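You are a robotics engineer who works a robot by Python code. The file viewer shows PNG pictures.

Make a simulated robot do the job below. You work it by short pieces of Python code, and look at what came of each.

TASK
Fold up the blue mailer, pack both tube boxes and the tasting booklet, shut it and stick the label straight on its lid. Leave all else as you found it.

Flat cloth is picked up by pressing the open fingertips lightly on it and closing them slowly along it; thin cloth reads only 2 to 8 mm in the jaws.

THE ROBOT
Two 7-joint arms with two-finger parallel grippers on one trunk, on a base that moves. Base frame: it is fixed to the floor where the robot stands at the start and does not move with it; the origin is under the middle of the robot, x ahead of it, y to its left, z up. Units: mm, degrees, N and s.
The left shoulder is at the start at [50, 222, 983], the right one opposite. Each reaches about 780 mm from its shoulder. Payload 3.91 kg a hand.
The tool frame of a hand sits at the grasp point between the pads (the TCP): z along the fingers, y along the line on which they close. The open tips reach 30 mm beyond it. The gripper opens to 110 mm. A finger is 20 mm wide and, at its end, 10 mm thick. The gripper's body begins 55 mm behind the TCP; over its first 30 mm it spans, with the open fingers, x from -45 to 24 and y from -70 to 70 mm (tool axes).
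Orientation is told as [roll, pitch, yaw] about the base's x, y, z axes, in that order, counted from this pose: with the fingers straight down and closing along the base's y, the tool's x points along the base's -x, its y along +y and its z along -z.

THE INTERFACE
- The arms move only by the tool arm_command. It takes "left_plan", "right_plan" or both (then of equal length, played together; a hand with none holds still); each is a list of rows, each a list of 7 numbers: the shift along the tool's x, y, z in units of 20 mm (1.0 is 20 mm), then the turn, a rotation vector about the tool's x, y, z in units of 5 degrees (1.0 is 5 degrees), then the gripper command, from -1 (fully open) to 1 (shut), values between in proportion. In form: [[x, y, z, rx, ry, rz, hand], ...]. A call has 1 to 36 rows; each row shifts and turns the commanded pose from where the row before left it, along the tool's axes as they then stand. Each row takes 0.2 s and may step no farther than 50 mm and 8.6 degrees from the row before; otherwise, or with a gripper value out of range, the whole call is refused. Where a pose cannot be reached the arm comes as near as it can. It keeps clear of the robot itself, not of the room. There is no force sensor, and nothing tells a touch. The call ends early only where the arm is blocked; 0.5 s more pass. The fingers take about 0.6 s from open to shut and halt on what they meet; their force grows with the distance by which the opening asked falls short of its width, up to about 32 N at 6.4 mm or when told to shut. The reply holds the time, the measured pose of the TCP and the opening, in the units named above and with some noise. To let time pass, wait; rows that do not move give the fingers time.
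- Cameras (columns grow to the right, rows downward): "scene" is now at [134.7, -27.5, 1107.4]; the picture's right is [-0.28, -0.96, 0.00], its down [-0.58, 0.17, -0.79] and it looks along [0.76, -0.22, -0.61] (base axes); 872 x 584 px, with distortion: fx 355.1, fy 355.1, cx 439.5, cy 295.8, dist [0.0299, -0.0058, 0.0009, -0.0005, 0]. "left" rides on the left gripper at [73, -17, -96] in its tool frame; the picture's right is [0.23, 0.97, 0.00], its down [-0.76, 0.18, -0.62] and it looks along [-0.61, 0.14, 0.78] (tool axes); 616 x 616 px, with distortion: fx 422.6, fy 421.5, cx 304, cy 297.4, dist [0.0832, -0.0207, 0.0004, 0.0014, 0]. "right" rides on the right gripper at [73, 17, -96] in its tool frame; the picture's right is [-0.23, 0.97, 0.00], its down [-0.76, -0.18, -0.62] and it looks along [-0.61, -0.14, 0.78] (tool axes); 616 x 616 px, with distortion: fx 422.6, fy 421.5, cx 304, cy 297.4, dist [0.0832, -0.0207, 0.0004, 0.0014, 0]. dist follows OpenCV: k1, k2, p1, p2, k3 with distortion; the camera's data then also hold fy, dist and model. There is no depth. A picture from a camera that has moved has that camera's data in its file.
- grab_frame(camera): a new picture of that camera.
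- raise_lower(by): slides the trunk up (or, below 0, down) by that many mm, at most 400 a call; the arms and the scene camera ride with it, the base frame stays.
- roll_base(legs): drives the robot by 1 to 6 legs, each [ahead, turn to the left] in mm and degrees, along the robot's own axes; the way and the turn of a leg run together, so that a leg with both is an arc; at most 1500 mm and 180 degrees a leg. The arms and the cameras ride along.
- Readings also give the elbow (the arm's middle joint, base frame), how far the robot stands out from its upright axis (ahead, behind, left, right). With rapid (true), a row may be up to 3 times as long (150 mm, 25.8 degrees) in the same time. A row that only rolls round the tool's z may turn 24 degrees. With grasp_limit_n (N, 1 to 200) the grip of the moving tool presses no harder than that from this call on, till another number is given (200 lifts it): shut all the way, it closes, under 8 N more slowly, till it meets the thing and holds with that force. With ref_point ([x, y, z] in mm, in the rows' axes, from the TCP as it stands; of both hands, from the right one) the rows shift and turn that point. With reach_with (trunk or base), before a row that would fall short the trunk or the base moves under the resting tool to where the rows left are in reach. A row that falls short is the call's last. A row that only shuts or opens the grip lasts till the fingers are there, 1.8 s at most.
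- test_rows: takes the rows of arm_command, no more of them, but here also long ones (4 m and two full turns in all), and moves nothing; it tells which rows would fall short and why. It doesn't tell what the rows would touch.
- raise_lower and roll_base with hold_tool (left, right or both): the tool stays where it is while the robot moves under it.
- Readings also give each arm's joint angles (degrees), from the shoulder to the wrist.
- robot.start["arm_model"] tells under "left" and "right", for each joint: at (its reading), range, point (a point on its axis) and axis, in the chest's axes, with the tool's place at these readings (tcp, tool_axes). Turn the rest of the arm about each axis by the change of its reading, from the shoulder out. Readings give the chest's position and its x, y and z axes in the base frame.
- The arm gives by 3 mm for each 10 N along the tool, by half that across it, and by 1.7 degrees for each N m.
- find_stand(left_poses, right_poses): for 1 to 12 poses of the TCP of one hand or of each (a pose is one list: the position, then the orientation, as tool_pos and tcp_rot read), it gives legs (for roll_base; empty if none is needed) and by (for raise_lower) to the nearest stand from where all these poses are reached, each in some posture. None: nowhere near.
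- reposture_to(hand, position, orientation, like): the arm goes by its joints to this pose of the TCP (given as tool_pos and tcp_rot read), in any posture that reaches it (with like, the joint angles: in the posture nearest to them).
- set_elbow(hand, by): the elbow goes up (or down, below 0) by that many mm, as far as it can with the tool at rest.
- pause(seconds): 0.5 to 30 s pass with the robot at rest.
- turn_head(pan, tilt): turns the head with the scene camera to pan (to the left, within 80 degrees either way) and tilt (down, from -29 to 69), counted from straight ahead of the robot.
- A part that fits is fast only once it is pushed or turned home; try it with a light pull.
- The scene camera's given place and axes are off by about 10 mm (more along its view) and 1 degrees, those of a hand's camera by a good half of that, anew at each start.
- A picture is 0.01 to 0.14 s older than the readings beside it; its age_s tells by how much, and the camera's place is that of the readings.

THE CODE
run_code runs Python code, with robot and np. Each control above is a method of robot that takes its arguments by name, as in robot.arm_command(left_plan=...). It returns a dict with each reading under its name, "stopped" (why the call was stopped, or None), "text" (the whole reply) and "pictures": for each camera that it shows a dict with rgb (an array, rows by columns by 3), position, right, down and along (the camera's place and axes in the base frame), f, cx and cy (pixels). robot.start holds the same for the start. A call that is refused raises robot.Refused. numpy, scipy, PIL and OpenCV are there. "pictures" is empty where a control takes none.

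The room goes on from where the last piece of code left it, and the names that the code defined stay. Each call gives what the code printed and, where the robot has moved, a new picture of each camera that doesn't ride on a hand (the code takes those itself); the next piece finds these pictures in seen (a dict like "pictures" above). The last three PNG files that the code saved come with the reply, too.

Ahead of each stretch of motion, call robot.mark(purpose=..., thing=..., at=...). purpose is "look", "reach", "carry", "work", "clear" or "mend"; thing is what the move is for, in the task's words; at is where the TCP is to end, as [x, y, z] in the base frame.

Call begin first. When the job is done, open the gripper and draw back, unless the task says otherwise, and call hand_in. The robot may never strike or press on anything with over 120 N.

Request:
begin()

```text
The code runs in /workdir/runs/start0.
t: 0.0
left_tool_pos: [499.2, 71.2, 1035.8]
left_tcp_rot: [-0.1, 0.0, 0.0]
left_grip_width: 109.8
left_joint angles: [114.8, 11.5, -82.7, 57.5, -74.9, 112.8, -129.3]
left_elbow: [316.8, 261.9, 1106.3]
right_tool_pos: [393.1, -255.4, 1016.1]
right_tcp_rot: [0.0, 0.1, -0.1]
right_grip_width: 109.9
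right_joint angles: [-21.0, 138.8, 38.8, 99.4, -44.8, 89.4, -145.1]
right_elbow: [149.1, -408.9, 1193.4]
trunk travel left (down, up): [-225.0, 257.0]
robot x, y, heading: [-1.0, -0.9, -0.2]
stands out: [547.0, 293.0, 329.0, 484.0]
chest position: [-0.1, 0.4, 982.2]
chest axes: [[1.0, 0.0, 0.0], [0.0, 1.0, 0.0], [0.0, 0.0, 1.0]]
head pan, tilt: [-16.2, 37.4]
at 0 s; pictures: scene
```

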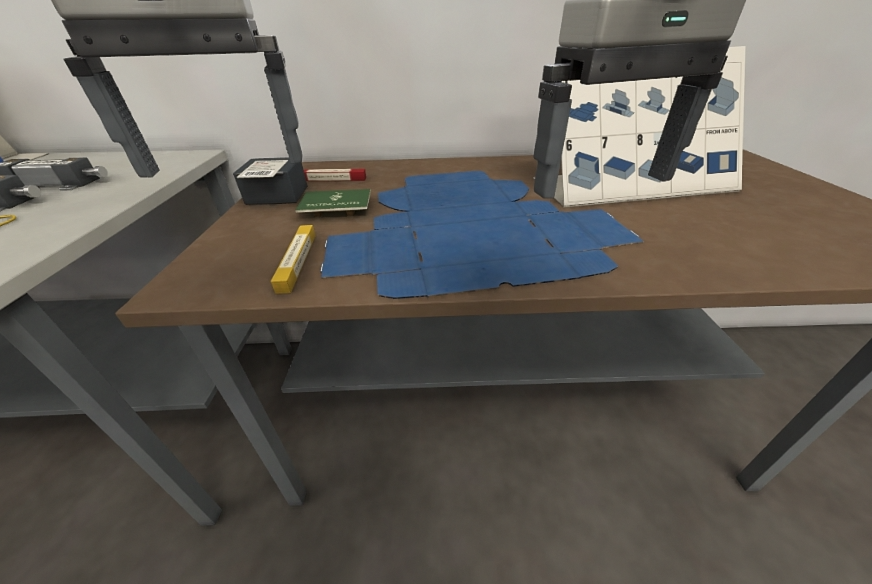

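```python
from PIL import Image
import json
print(robot.start.keys())
print(robot.start['text'])
print(robot.start['arm_model'])
P={}
for c in ['scene','left','right']:
    r=robot.grab_frame(camera=c)
    p=r['pictures'][c]
    P[c]=p
    print({k:v for k,v in p.items() if k!='rgb'})
    Image.fromarray(p['rgb']).save(f'{c}.png')
```

```text
dict_keys(['stopped', 'text', 't', 'left_tool_pos', 'left_tcp_rot', 'left_grip_width', 'left_joint angles', 'left_elbow', 'right_tool_pos', 'right_tcp_rot', 'right_grip_width', 'right_joint angles', 'right_elbow', 'trunk travel left (down, up)', 'robot x, y, heading', 'stands out', 'chest position', 'chest axes', 'head pan, tilt', 'pictures', 'arm_model'])
t: 0.0
left_tool_pos: [499.2, 71.2, 1035.8]
left_tcp_rot: [-0.1, 0.0, 0.0]
left_grip_width: 109.8
left_joint angles: [114.8, 11.5, -82.7, 57.5, -74.9, 112.8, -129.3]
left_elbow: [316.8, 261.9, 1106.3]
right_tool_pos: [393.1, -255.4, 1016.1]
right_tcp_rot: [0.0, 0.1, -0.1]
right_grip_width: 109.9
right_joint angles: [-21.0, 138.8, 38.8, 99.4, -44.8, 89.4, -145.1]
right_elbow: [149.1, -408.9, 1193.4]
trunk travel left (down, up): [-225.0, 257.0]
robot x, y, heading: [-1.0, -0.9, -0.2]
stands out: [547.0, 293.0, 329.0, 484.0]
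chest position: [-0.1, 0.4, 982.2]
chest axes: [[1.0, 0.0, 0.0], [0.0, 1.0, 0.0], [0.0, 0.0, 1.0]]
head pan, tilt: [-16.2, 37.4]
{'left': {'at': [114.84, 11.5, -82.73, 57.52, -74.86, 112.83, -129.34], 'range': [[-66.0, 170.0], [-23.0, 147.0], [-147.0, 147.0], [2.0, 144.0], [-164.0, 164.0], [-115.0, 115.0], [-172.0, 172.0]], 'point': [[50.0, 157.8, 0.0], [50.0, 222.2, 0.0], [129.4, 240.0, 36.7], [317.2, 262.1, 126.4], [384.7, 210.3, 167.0], [499.1, 70.7, 243.0], [499.1, 70.7, 188.0]], 'axis': [[0.0, -1.0, 0.0], [-0.42, 0.0, 0.9075], [-0.8893, -0.1994, -0.4116], [0.4396, -0.1241, -0.8896], [-0.5842, 0.7129, -0.3881], [0.7734, 0.6339, 0.0001], [-0.0001, 0.0, 1.0]], 'slides': [False, False, False, False, False, False, False], 'tcp': [499.1, 70.7, 53.0], 'tool_axes': [[-1.0, 0.0, -0.0001], [0.0, 1.0, 0.0], [0.0001, 0.0, -1.0]]}, 'right': {'at': [-20.99, 138.75, 38.78, 99.45, -44.77, 89.4, -145.06], 'range': [[-66.0, 170.0], [-23.0, 147.0], [-147.0, 147.0], [2.0, 144.0], [-164.0, 164.0], [-115.0, 115.0], [-172.0, 172.0]], 'point': [[50.0, -157.8, 0.0], [50.0, -222.2, 0.0], [74.0, -281.1, 62.7], [147.7, -409.0, 211.0], [231.4, -367.7, 224.3], [391.9, -255.6, 222.3], [391.9, -255.5, 167.3]], 'axis': [[0.0, -1.0, 0.0], [-0.9337, 0.0, 0.3582], [0.2693, -0.6593, 0.702], [-0.4007, 0.5861, 0.7042], [0.8197, 0.5728, -0.0103], [-0.5728, 0.8197, 0.0], [0.0001, 0.0001, -1.0]], 'slides': [False, False, False, False, False, False, False], 'tcp': [391.9, -255.5, 32.3], 'tool_axes': [[-1.0, -0.0001, -0.0001], [-0.0001, 1.0, 0.0001], [0.0001, 0.0001, -1.0]]}}
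{'position': array([ 134.7,  -27.5, 1107.4]), 'right': array([-0.2784, -0.9605,  0.    ]), 'down': array([-0.5838,  0.1692, -0.7941]), 'along': array([ 0.7627, -0.2211, -0.6078]), 'f': 355.1, 'cx': 439.5, 'cy': 295.8, 'fy': 355.1, 'dist': array([ 0.0299, -0.0058,  0.0009, -0.0005,  0.    ]), 'model': 'radial', 'age_s': 0.036}
{'position': array([ 425.2,   53.5, 1130.3]), 'right': array([-2.267e-01,  9.739e-01, -5.000e-04]), 'down': array([0.7617, 0.1777, 0.623 ]), 'along': array([ 0.6069,  0.1409, -0.7822]), 'f': 422.6, 'cx': 304.0, 'cy': 297.4, 'fy': 421.5, 'dist': array([ 0.0832, -0.0207,  0.0004,  0.0014,  0.    ]), 'model': 'radial', 'age_s': 0.033}
{'position': array([ 318.5, -238.1, 1110.1]), 'right': array([2.263e-01, 9.741e-01, 9.000e-04]), 'down': array([ 0.762 , -0.1776,  0.6227]), 'along': array([ 0.6068, -0.1403, -0.7824]), 'f': 422.6, 'cx': 304.0, 'cy': 297.4, 'fy': 421.5, 'dist': array([ 0.0832, -0.0207,  0.0004,  0.0014,  0.    ]), 'model': 'radial', 'age_s': 0.047}
at 0 s; pictures: scene.png, left.png, right.png
```

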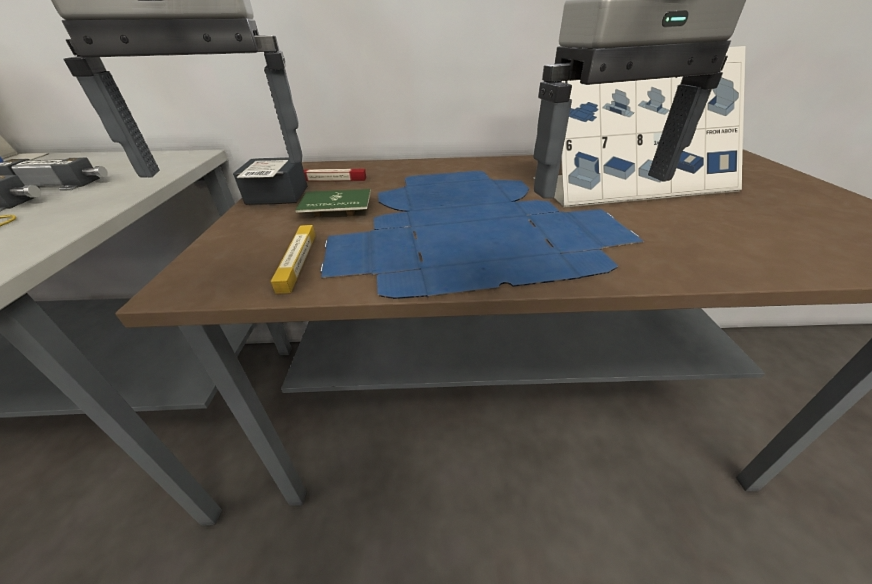

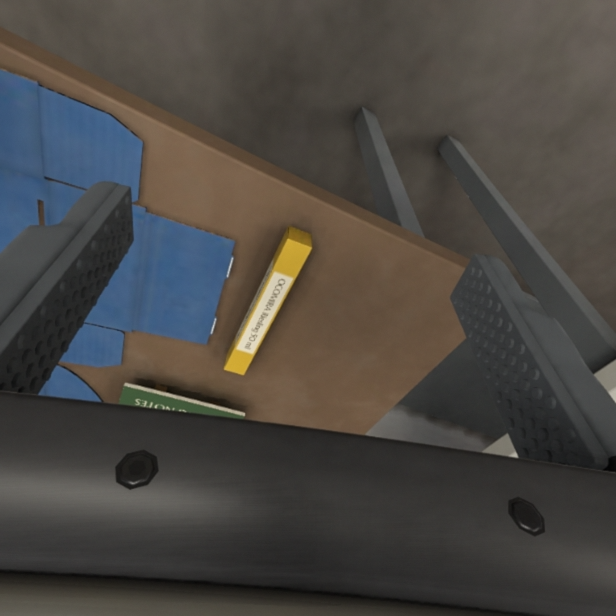

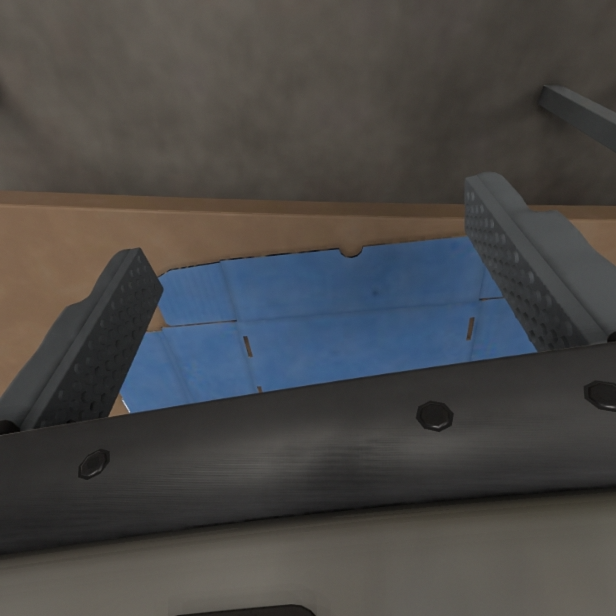

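```python
import cv2
def crop(p,box,s,name):
    im=Image.fromarray(p['rgb'] if isinstance(p,dict) else p).crop(box)
    im=im.resize((int(im.width*s),int(im.height*s)),Image.LANCZOS); im.save(name)
crop(P['scene'],(540,30,760,220),5,'a.png')
crop(P['scene'],(220,140,660,320),3.3,'b.png')
```

```text
at 0 s; pictures: a.png, b.png
```

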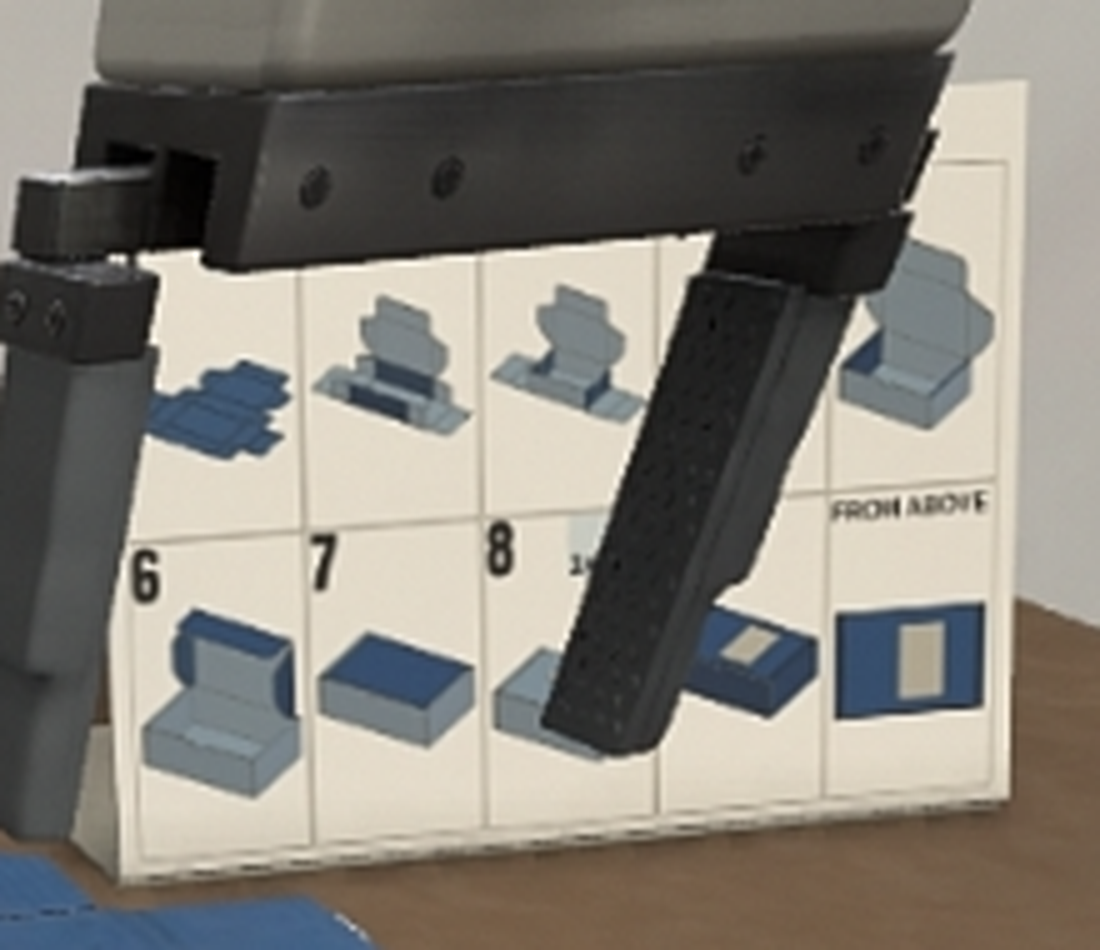

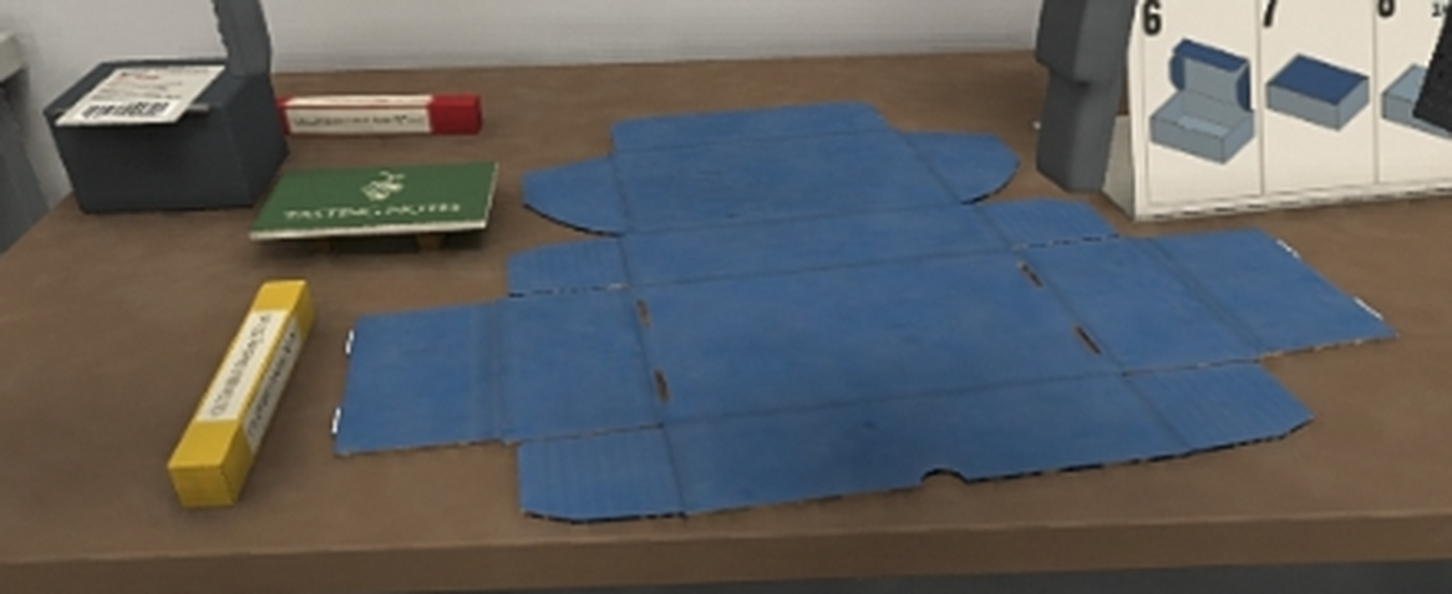

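```python
def K(p): return np.array([[p['f'],0,p['cx']],[0,p.get('fy',p['f']),p['cy']],[0,0,1.]])
def Rm(p):
    R=np.array([p['right'],p['down'],p['along']],float)
    U,S,Vt=np.linalg.svd(R); return U@Vt
def ray(p,u,v):
    x=cv2.undistortPoints(np.array([[[u,v]]],float),K(p),np.array(p['dist'],float))[0,0]
    d=Rm(p).T@np.array([x[0],x[1],1]); return np.array(p['position'],float),d/np.linalg.norm(d)
def onz(p,u,v,z):
    o,d=ray(p,u,v); return o+d*(z-o[2])/d[2]
def proj(p,X):
    X=np.atleast_2d(np.array(X,float)); c=(X-p['position'])@Rm(p).T
    x=c[:,0]/c[:,2]; y=c[:,1]/c[:,2]; k1,k2,p1,p2,k3=p['dist']; r2=x*x+y*y
    f=1+k1*r2+k2*r2**2+k3*r2**3
    xd=x*f+2*p1*x*y+p2*(r2+2*x*x); yd=y*f+p1*(r2+2*y*y)+2*p2*x*y
    out=np.stack([p['f']*xd+p['cx'],p.get('fy',p['f'])*yd+p['cy']],1)
    out[(c[:,2]<=0)|(r2>3)]=-1e4
    return out
def tri(obs):
    A=np.zeros((3,3));b=np.zeros(3);rs=[]
    for p,u,v in obs:
        o,d=ray(p,u,v);M=np.eye(3)-np.outer(d,d);A+=M;b+=M@o;rs.append((o,M))
    X=np.linalg.solve(A,b); return X.round(1),[round(float(np.linalg.norm(M@(X-o))),1) for o,M in rs]
def topdown(p,z,xr,yr,s=2,name=None,grid=50):
    xs=np.arange(xr[1],xr[0],-1/s); ys=np.arange(yr[1],yr[0],-1/s)
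    YY,XX=np.meshgrid(ys,xs); pts=np.stack([XX.ravel(),YY.ravel(),np.full(XX.size,z)],1)
    uv=proj(p,pts).astype(np.float32).reshape(*XX.shape,2)
    im=cv2.remap(np.ascontiguousarray(p['rgb']),uv[...,0],uv[...,1],cv2.INTER_CUBIC)
    if grid:
        for x in range(int(np.ceil(xr[0]/grid)*grid),int(xr[1]),grid):
            r=int((xr[1]-x)*s); cv2.putText(im,str(x),(2,r),0,0.45,(255,255,0),1)
            for y in range(int(np.ceil(yr[0]/grid)*grid),int(yr[1]),grid):
                c=int((yr[1]-y)*s); cv2.drawMarker(im,(c,r),(255,255,0),cv2.MARKER_CROSS,6,1)
        for y in range(int(np.ceil(yr[0]/grid)*grid),int(yr[1]),grid):
            c=int((yr[1]-y)*s); cv2.putText(im,str(y),(c-15,12),0,0.45,(255,255,0),1)
    if name: Image.fromarray(im).save(name)
    return im
crop(P['left'],(0,60,330,430),3.5,'a.png')
crop(P['right'],(100,200,560,430),3,'b.png')
crop(P['scene'],(260,190,660,310),4,'c.png')
```

```text
at 0 s; pictures: a.png, b.png, c.png
```

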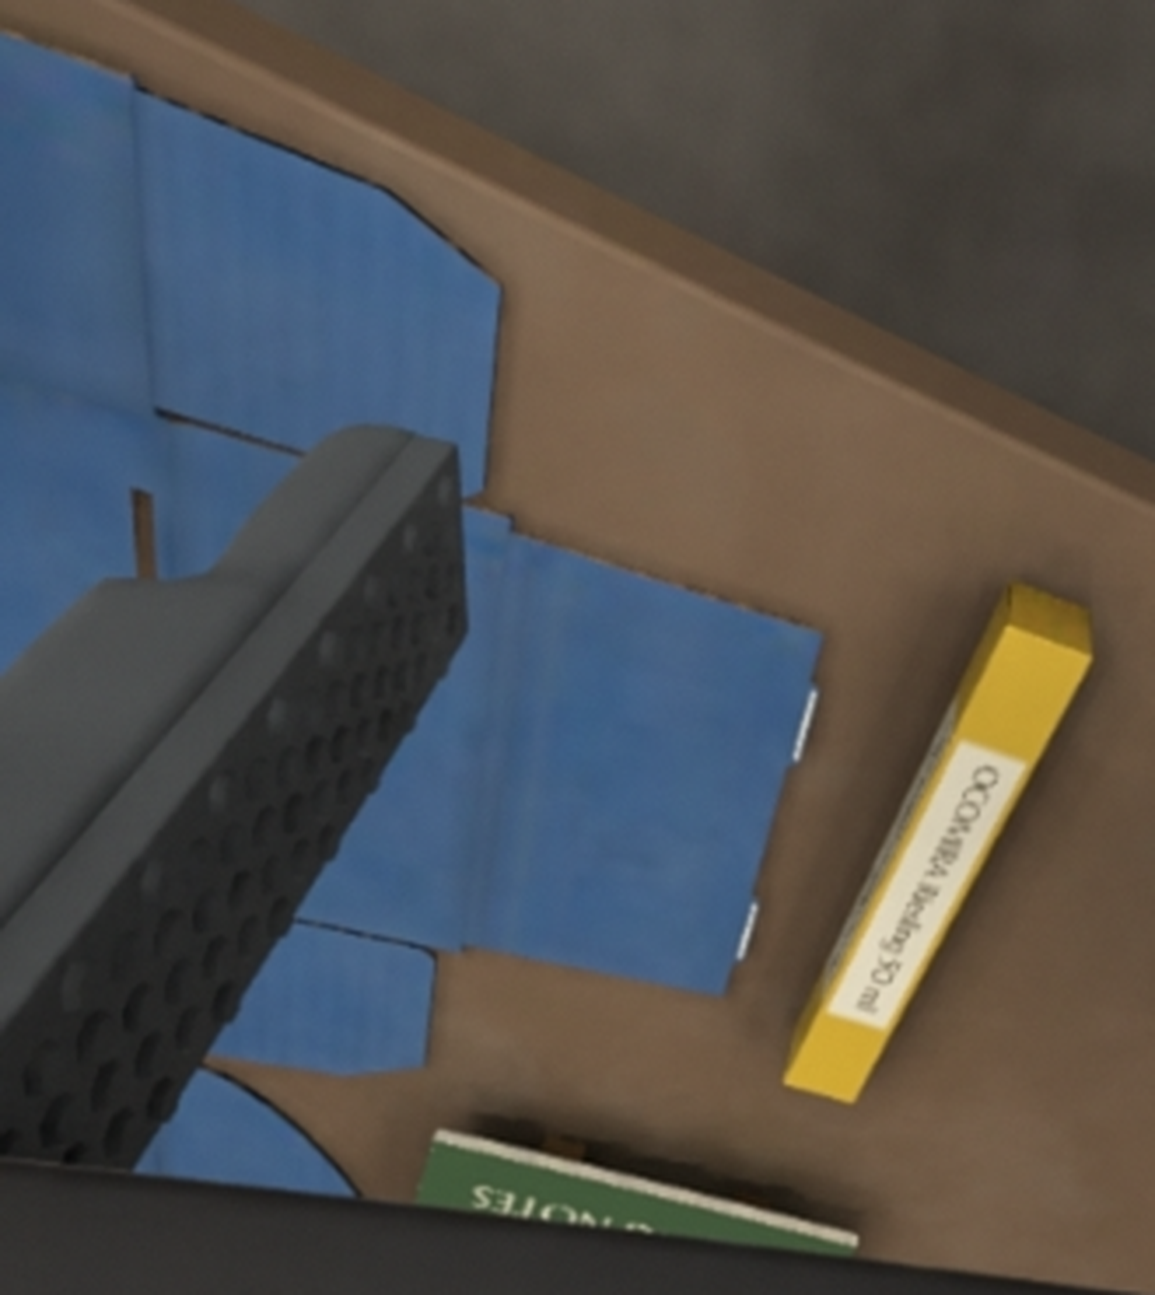

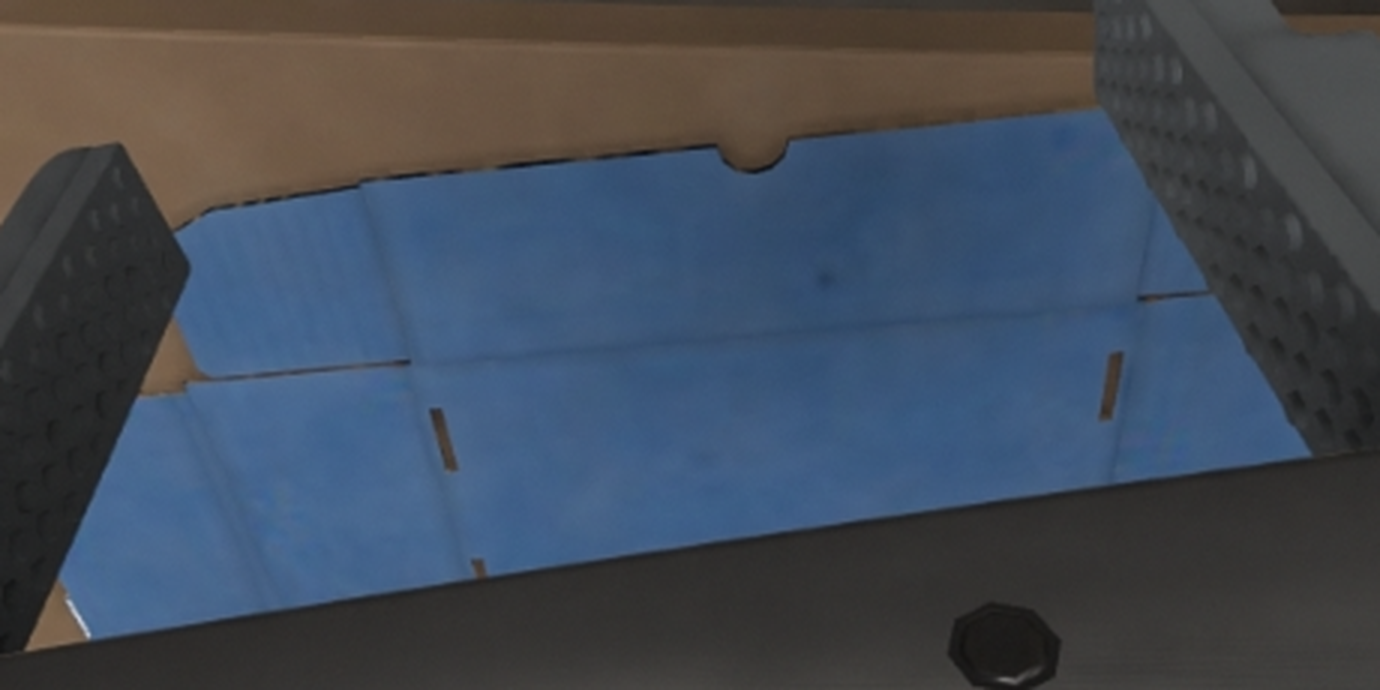

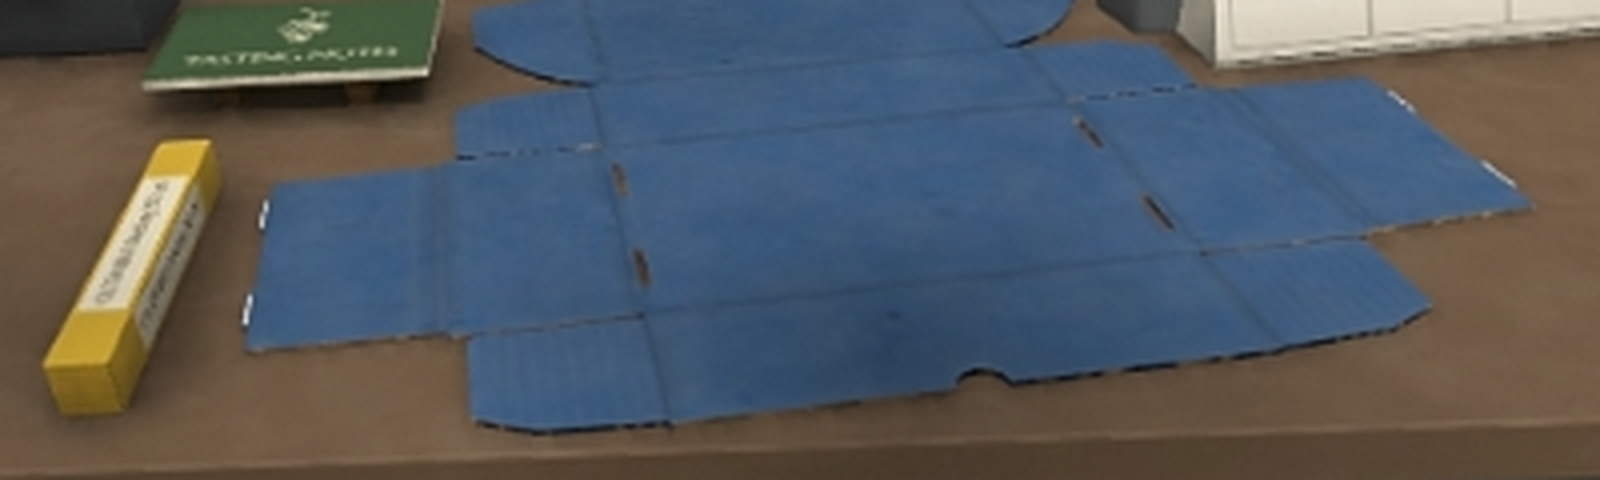

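```python
S=P['scene'];L=P['left'];Rr=P['right']
def c2(box,s,u,v): return (box[0]+(u+.5)/s-.5, box[1]+(v+.5)/s-.5)
sc=lambda u,v:(S,*c2((260,190),4,u,v))
lc=lambda u,v:(L,*c2((0,60),3.5,u,v))
rc=lambda u,v:(Rr,*c2((100,200),3,u,v))
print('FL corner',tri([sc(644,317),lc(157,411),rc(1138,299)]))
print('FL corner L-R',tri([lc(157,411),rc(1138,299)]))
print('FR corner',tri([sc(1200,255),rc(410,362)]))
print('slot FR',tri([sc(1158,213),rc(444,440)]))
print('slot FL',tri([sc(642,268),rc(1111,386)]))
print('inner L front',tri([sc(248,350),lc(823,633)]))
print('inner L back',tri([sc(273,186),lc(724,994)]))
print('tab L f',tri([sc(247,310),lc(806,723)]))
print('tab L b',tri([sc(264,213),lc(747,930)]))
print('notch',tri([sc(985,369),rc(753,174)]))
print('yellow top',tri([sc(44,366),lc(1092,657)]),tri([sc(210,140),lc(785,1083)]))
print('book',tri([sc(430,66),lc(434,1143)]),tri([sc(143,83),lc(856,1247)]))
```

```text
FL corner (array([ 618.8, -130.3,  781.1]), [6.0, 4.5, 3.0])
FL corner L-R (array([ 621.7, -128. ,  775.1]), [1.0, 1.0])
FR corner (array([ 570.3, -362.5,  803.6]), [1.3, 1.3])
slot FR (array([ 605.1, -362.4,  805. ]), [1.0, 1.0])
slot FL (array([ 642.2, -141. ,  793. ]), [1.0, 1.0])
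inner L front (array([648.2,  29.9, 777. ]), [6.6, 6.6])
inner L back (array([802.8,  15. , 770.2]), [6.7, 6.7])
tab L f (array([679.3,  29.2, 777. ]), [6.4, 6.4])
tab L b (array([766.7,  19.9, 775.1]), [6.9, 6.9])
notch (array([ 524.6, -244. ,  800.8]), [0.1, 0.1])
yellow top (array([624.5,  99.8, 799.8]), [6.9, 6.9]) (array([818.9,  40.6, 791. ]), [6.8, 6.8])
book (array([880.7, -74.7, 788.8]), [6.8, 6.8]) (array([911.7,  76.5, 785.3]), [7.8, 7.8])
at 0 s; pictures: none, as the robot has not moved
```

```python
from scipy.spatial.transform import Rotation as Ro
R0=np.diag([-1.,1,-1])
def rpy2R(rpy): return Ro.from_euler('xyz',rpy,degrees=True).as_matrix()@R0
def R2rpy(R): return Ro.from_matrix(R@R0.T).as_euler('xyz',degrees=True)
st=robot.start
def tool(r,h): return np.array(r[h+'_tool_pos'],float),rpy2R(r[h+'_tcp_rot'])
def avg(c,n=8):
    ims=[];rs=[]
    for i in range(n):
        r=robot.grab_frame(camera=c); ims.append(r['pictures'][c]['rgb'].astype(float)); rs.append(r)
    p=dict(r['pictures'][c]); p['rgb']=np.mean(ims,0).round().astype(np.uint8)
    for k in ['position','right','down','along']: p[k]=np.mean([x['pictures'][c][k] for x in rs],0)
    p['cam']=c; p['r']=r
    return p
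r=robot.grab_frame(camera='scene'); print(r['text'])
S=avg('scene');L=avg('left');Rr=avg('right')
def mark_pts(p,pts,box,s,col=(255,0,0)):
    im=Image.fromarray(p['rgb']).crop(box); im=np.array(im.resize((int(im.width*s),int(im.height*s)),Image.LANCZOS))
    if len(pts):
      for u,v in proj(p,pts):
        cv2.drawMarker(im,(int(round((u-box[0]+.5)*s-.5)),int(round((v-box[1]+.5)*s-.5))),col,cv2.MARKER_CROSS,9,1)
    return im
def tips(r,h,w=None):
    t,R=tool(r,h); w=r[h+'_grip_width']/2 if w is None else w
    return [t+R@np.array([x,s*(w+d),30]) for s in(-1,1) for x in(-10,10) for d in (0,10)]
T=tips(st,'left')+tips(st,'right')
a=np.hstack([mark_pts(S,T,b,8) for b in [(120,140,180,200),(260,130,320,190),(515,150,575,210),(635,135,695,195)]])
Image.fromarray(a).save('a.png')
Image.fromarray(np.hstack([mark_pts(L,T,(60,150,180,290),6),mark_pts(L,T,(420,230,540,370),6)])).save('b.png')
Image.fromarray(np.hstack([mark_pts(Rr,T,(80,220,200,360),6),mark_pts(Rr,T,(430,145,550,285),6)])).save('c.png')
```

```text
taken
at 0 s; pictures: a.png, b.png, c.png
```

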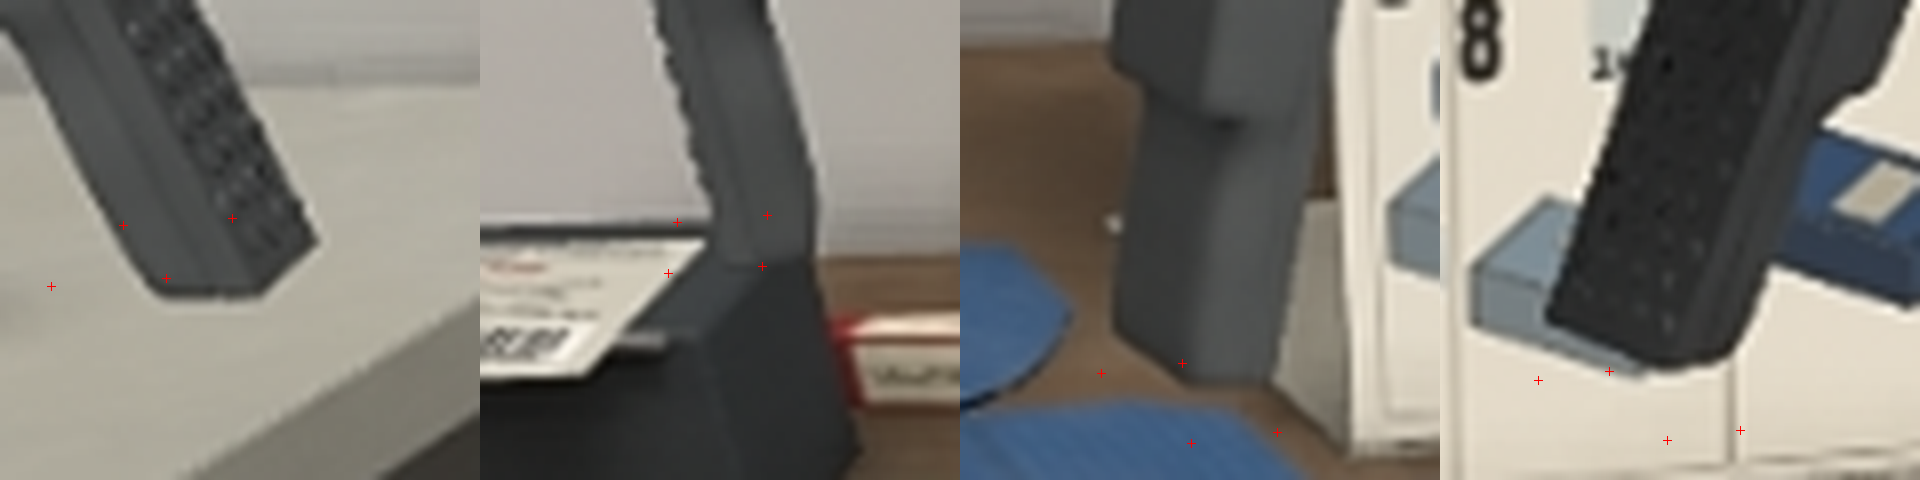

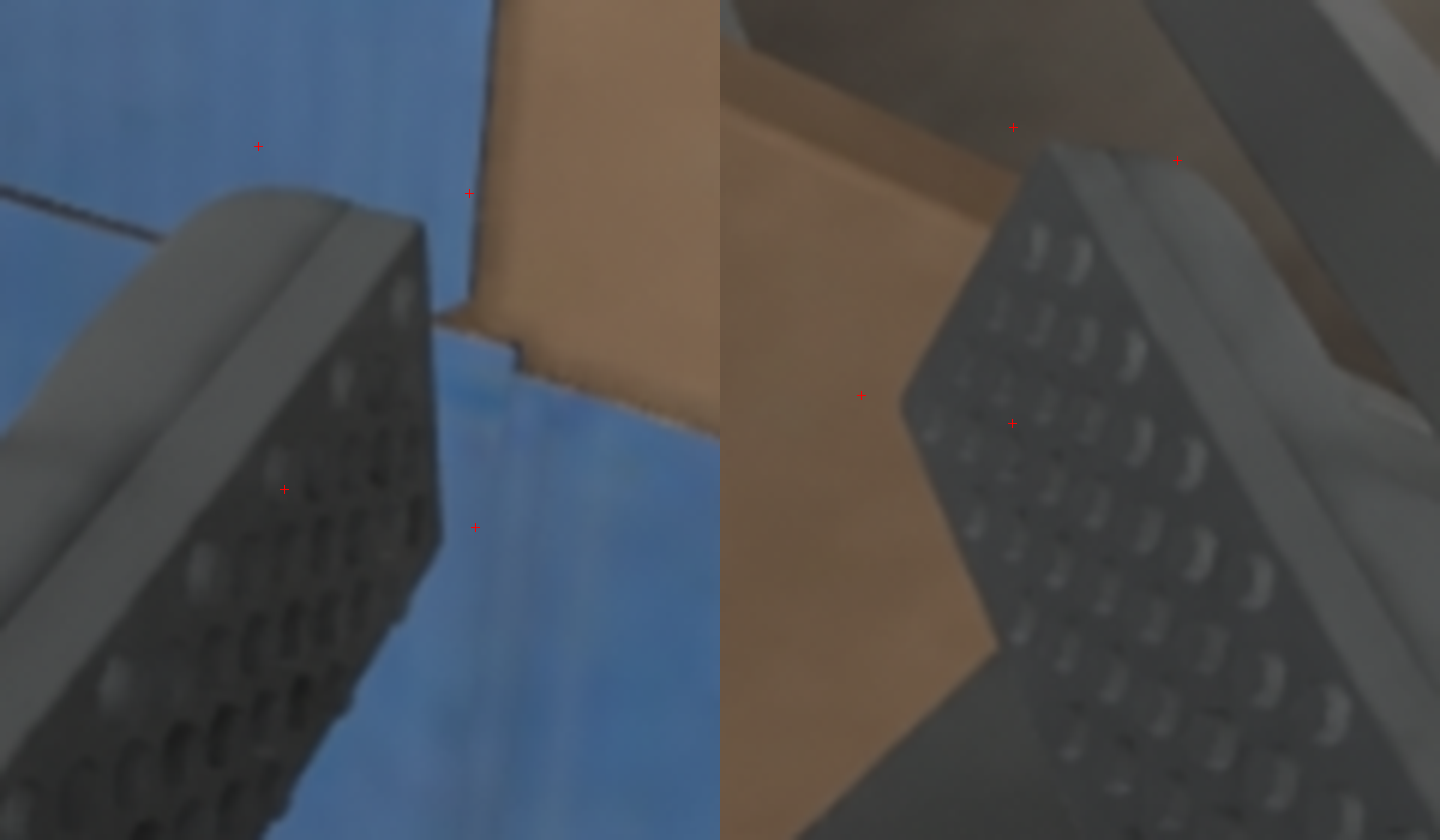

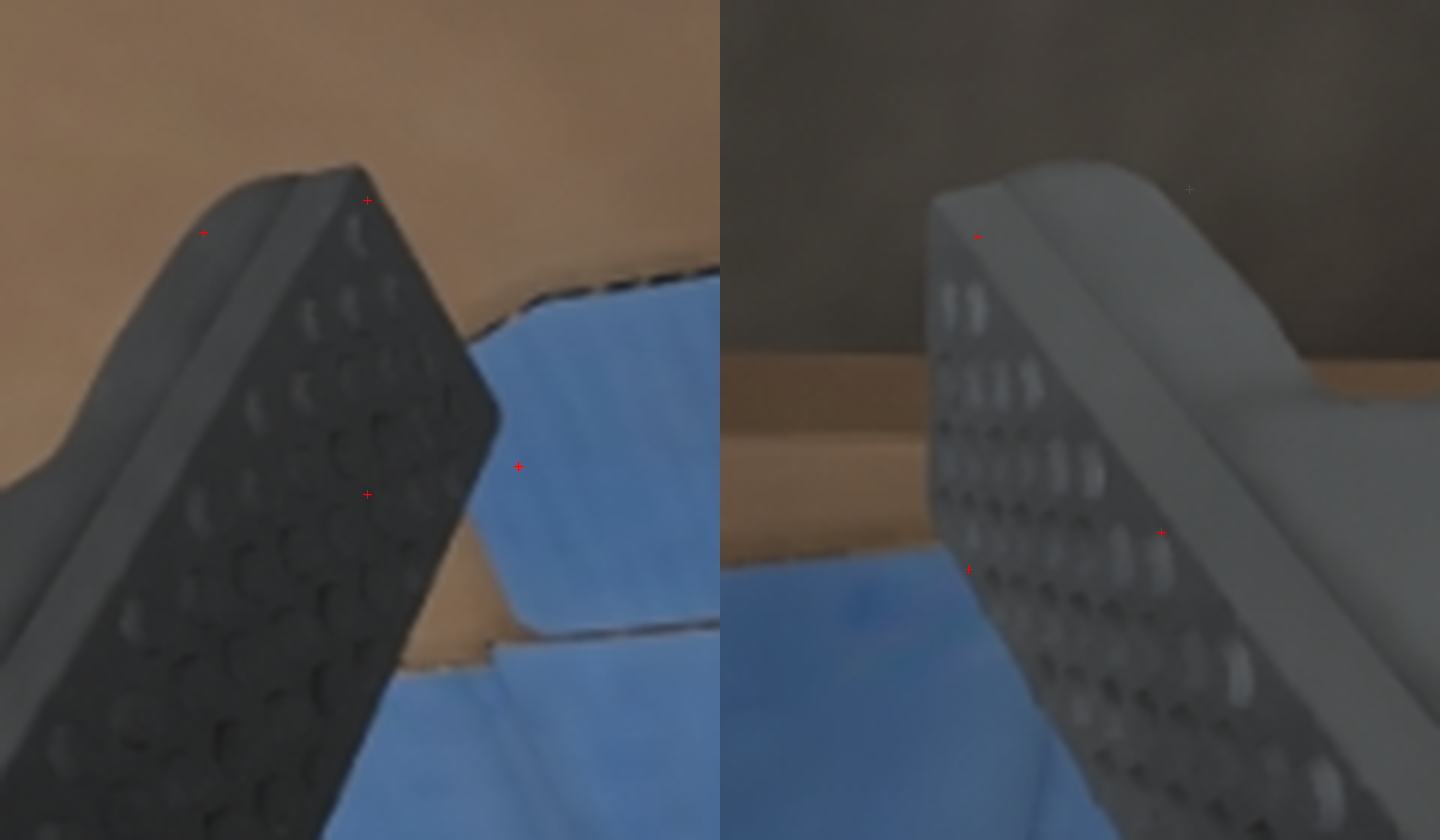

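```python
def zoom(p,box,s,name=None,pts=(),gain=1.0,ticks=10):
    im=mark_pts(p,pts,box,s)
    if gain!=1: im=np.clip(im.astype(float)*gain,0,255).astype(np.uint8)
    if name: Image.fromarray(im).save(name)
    return im
zoom(S,(310,160,490,305),8,'a.png',gain=1.4)
zoom(S,(470,160,650,305),8,'b.png',gain=1.4)
topdown(S,785,(450,1250),(-750,250),1.4,'c.png');
```

```text
at 0 s; pictures: a.png, b.png, c.png
```

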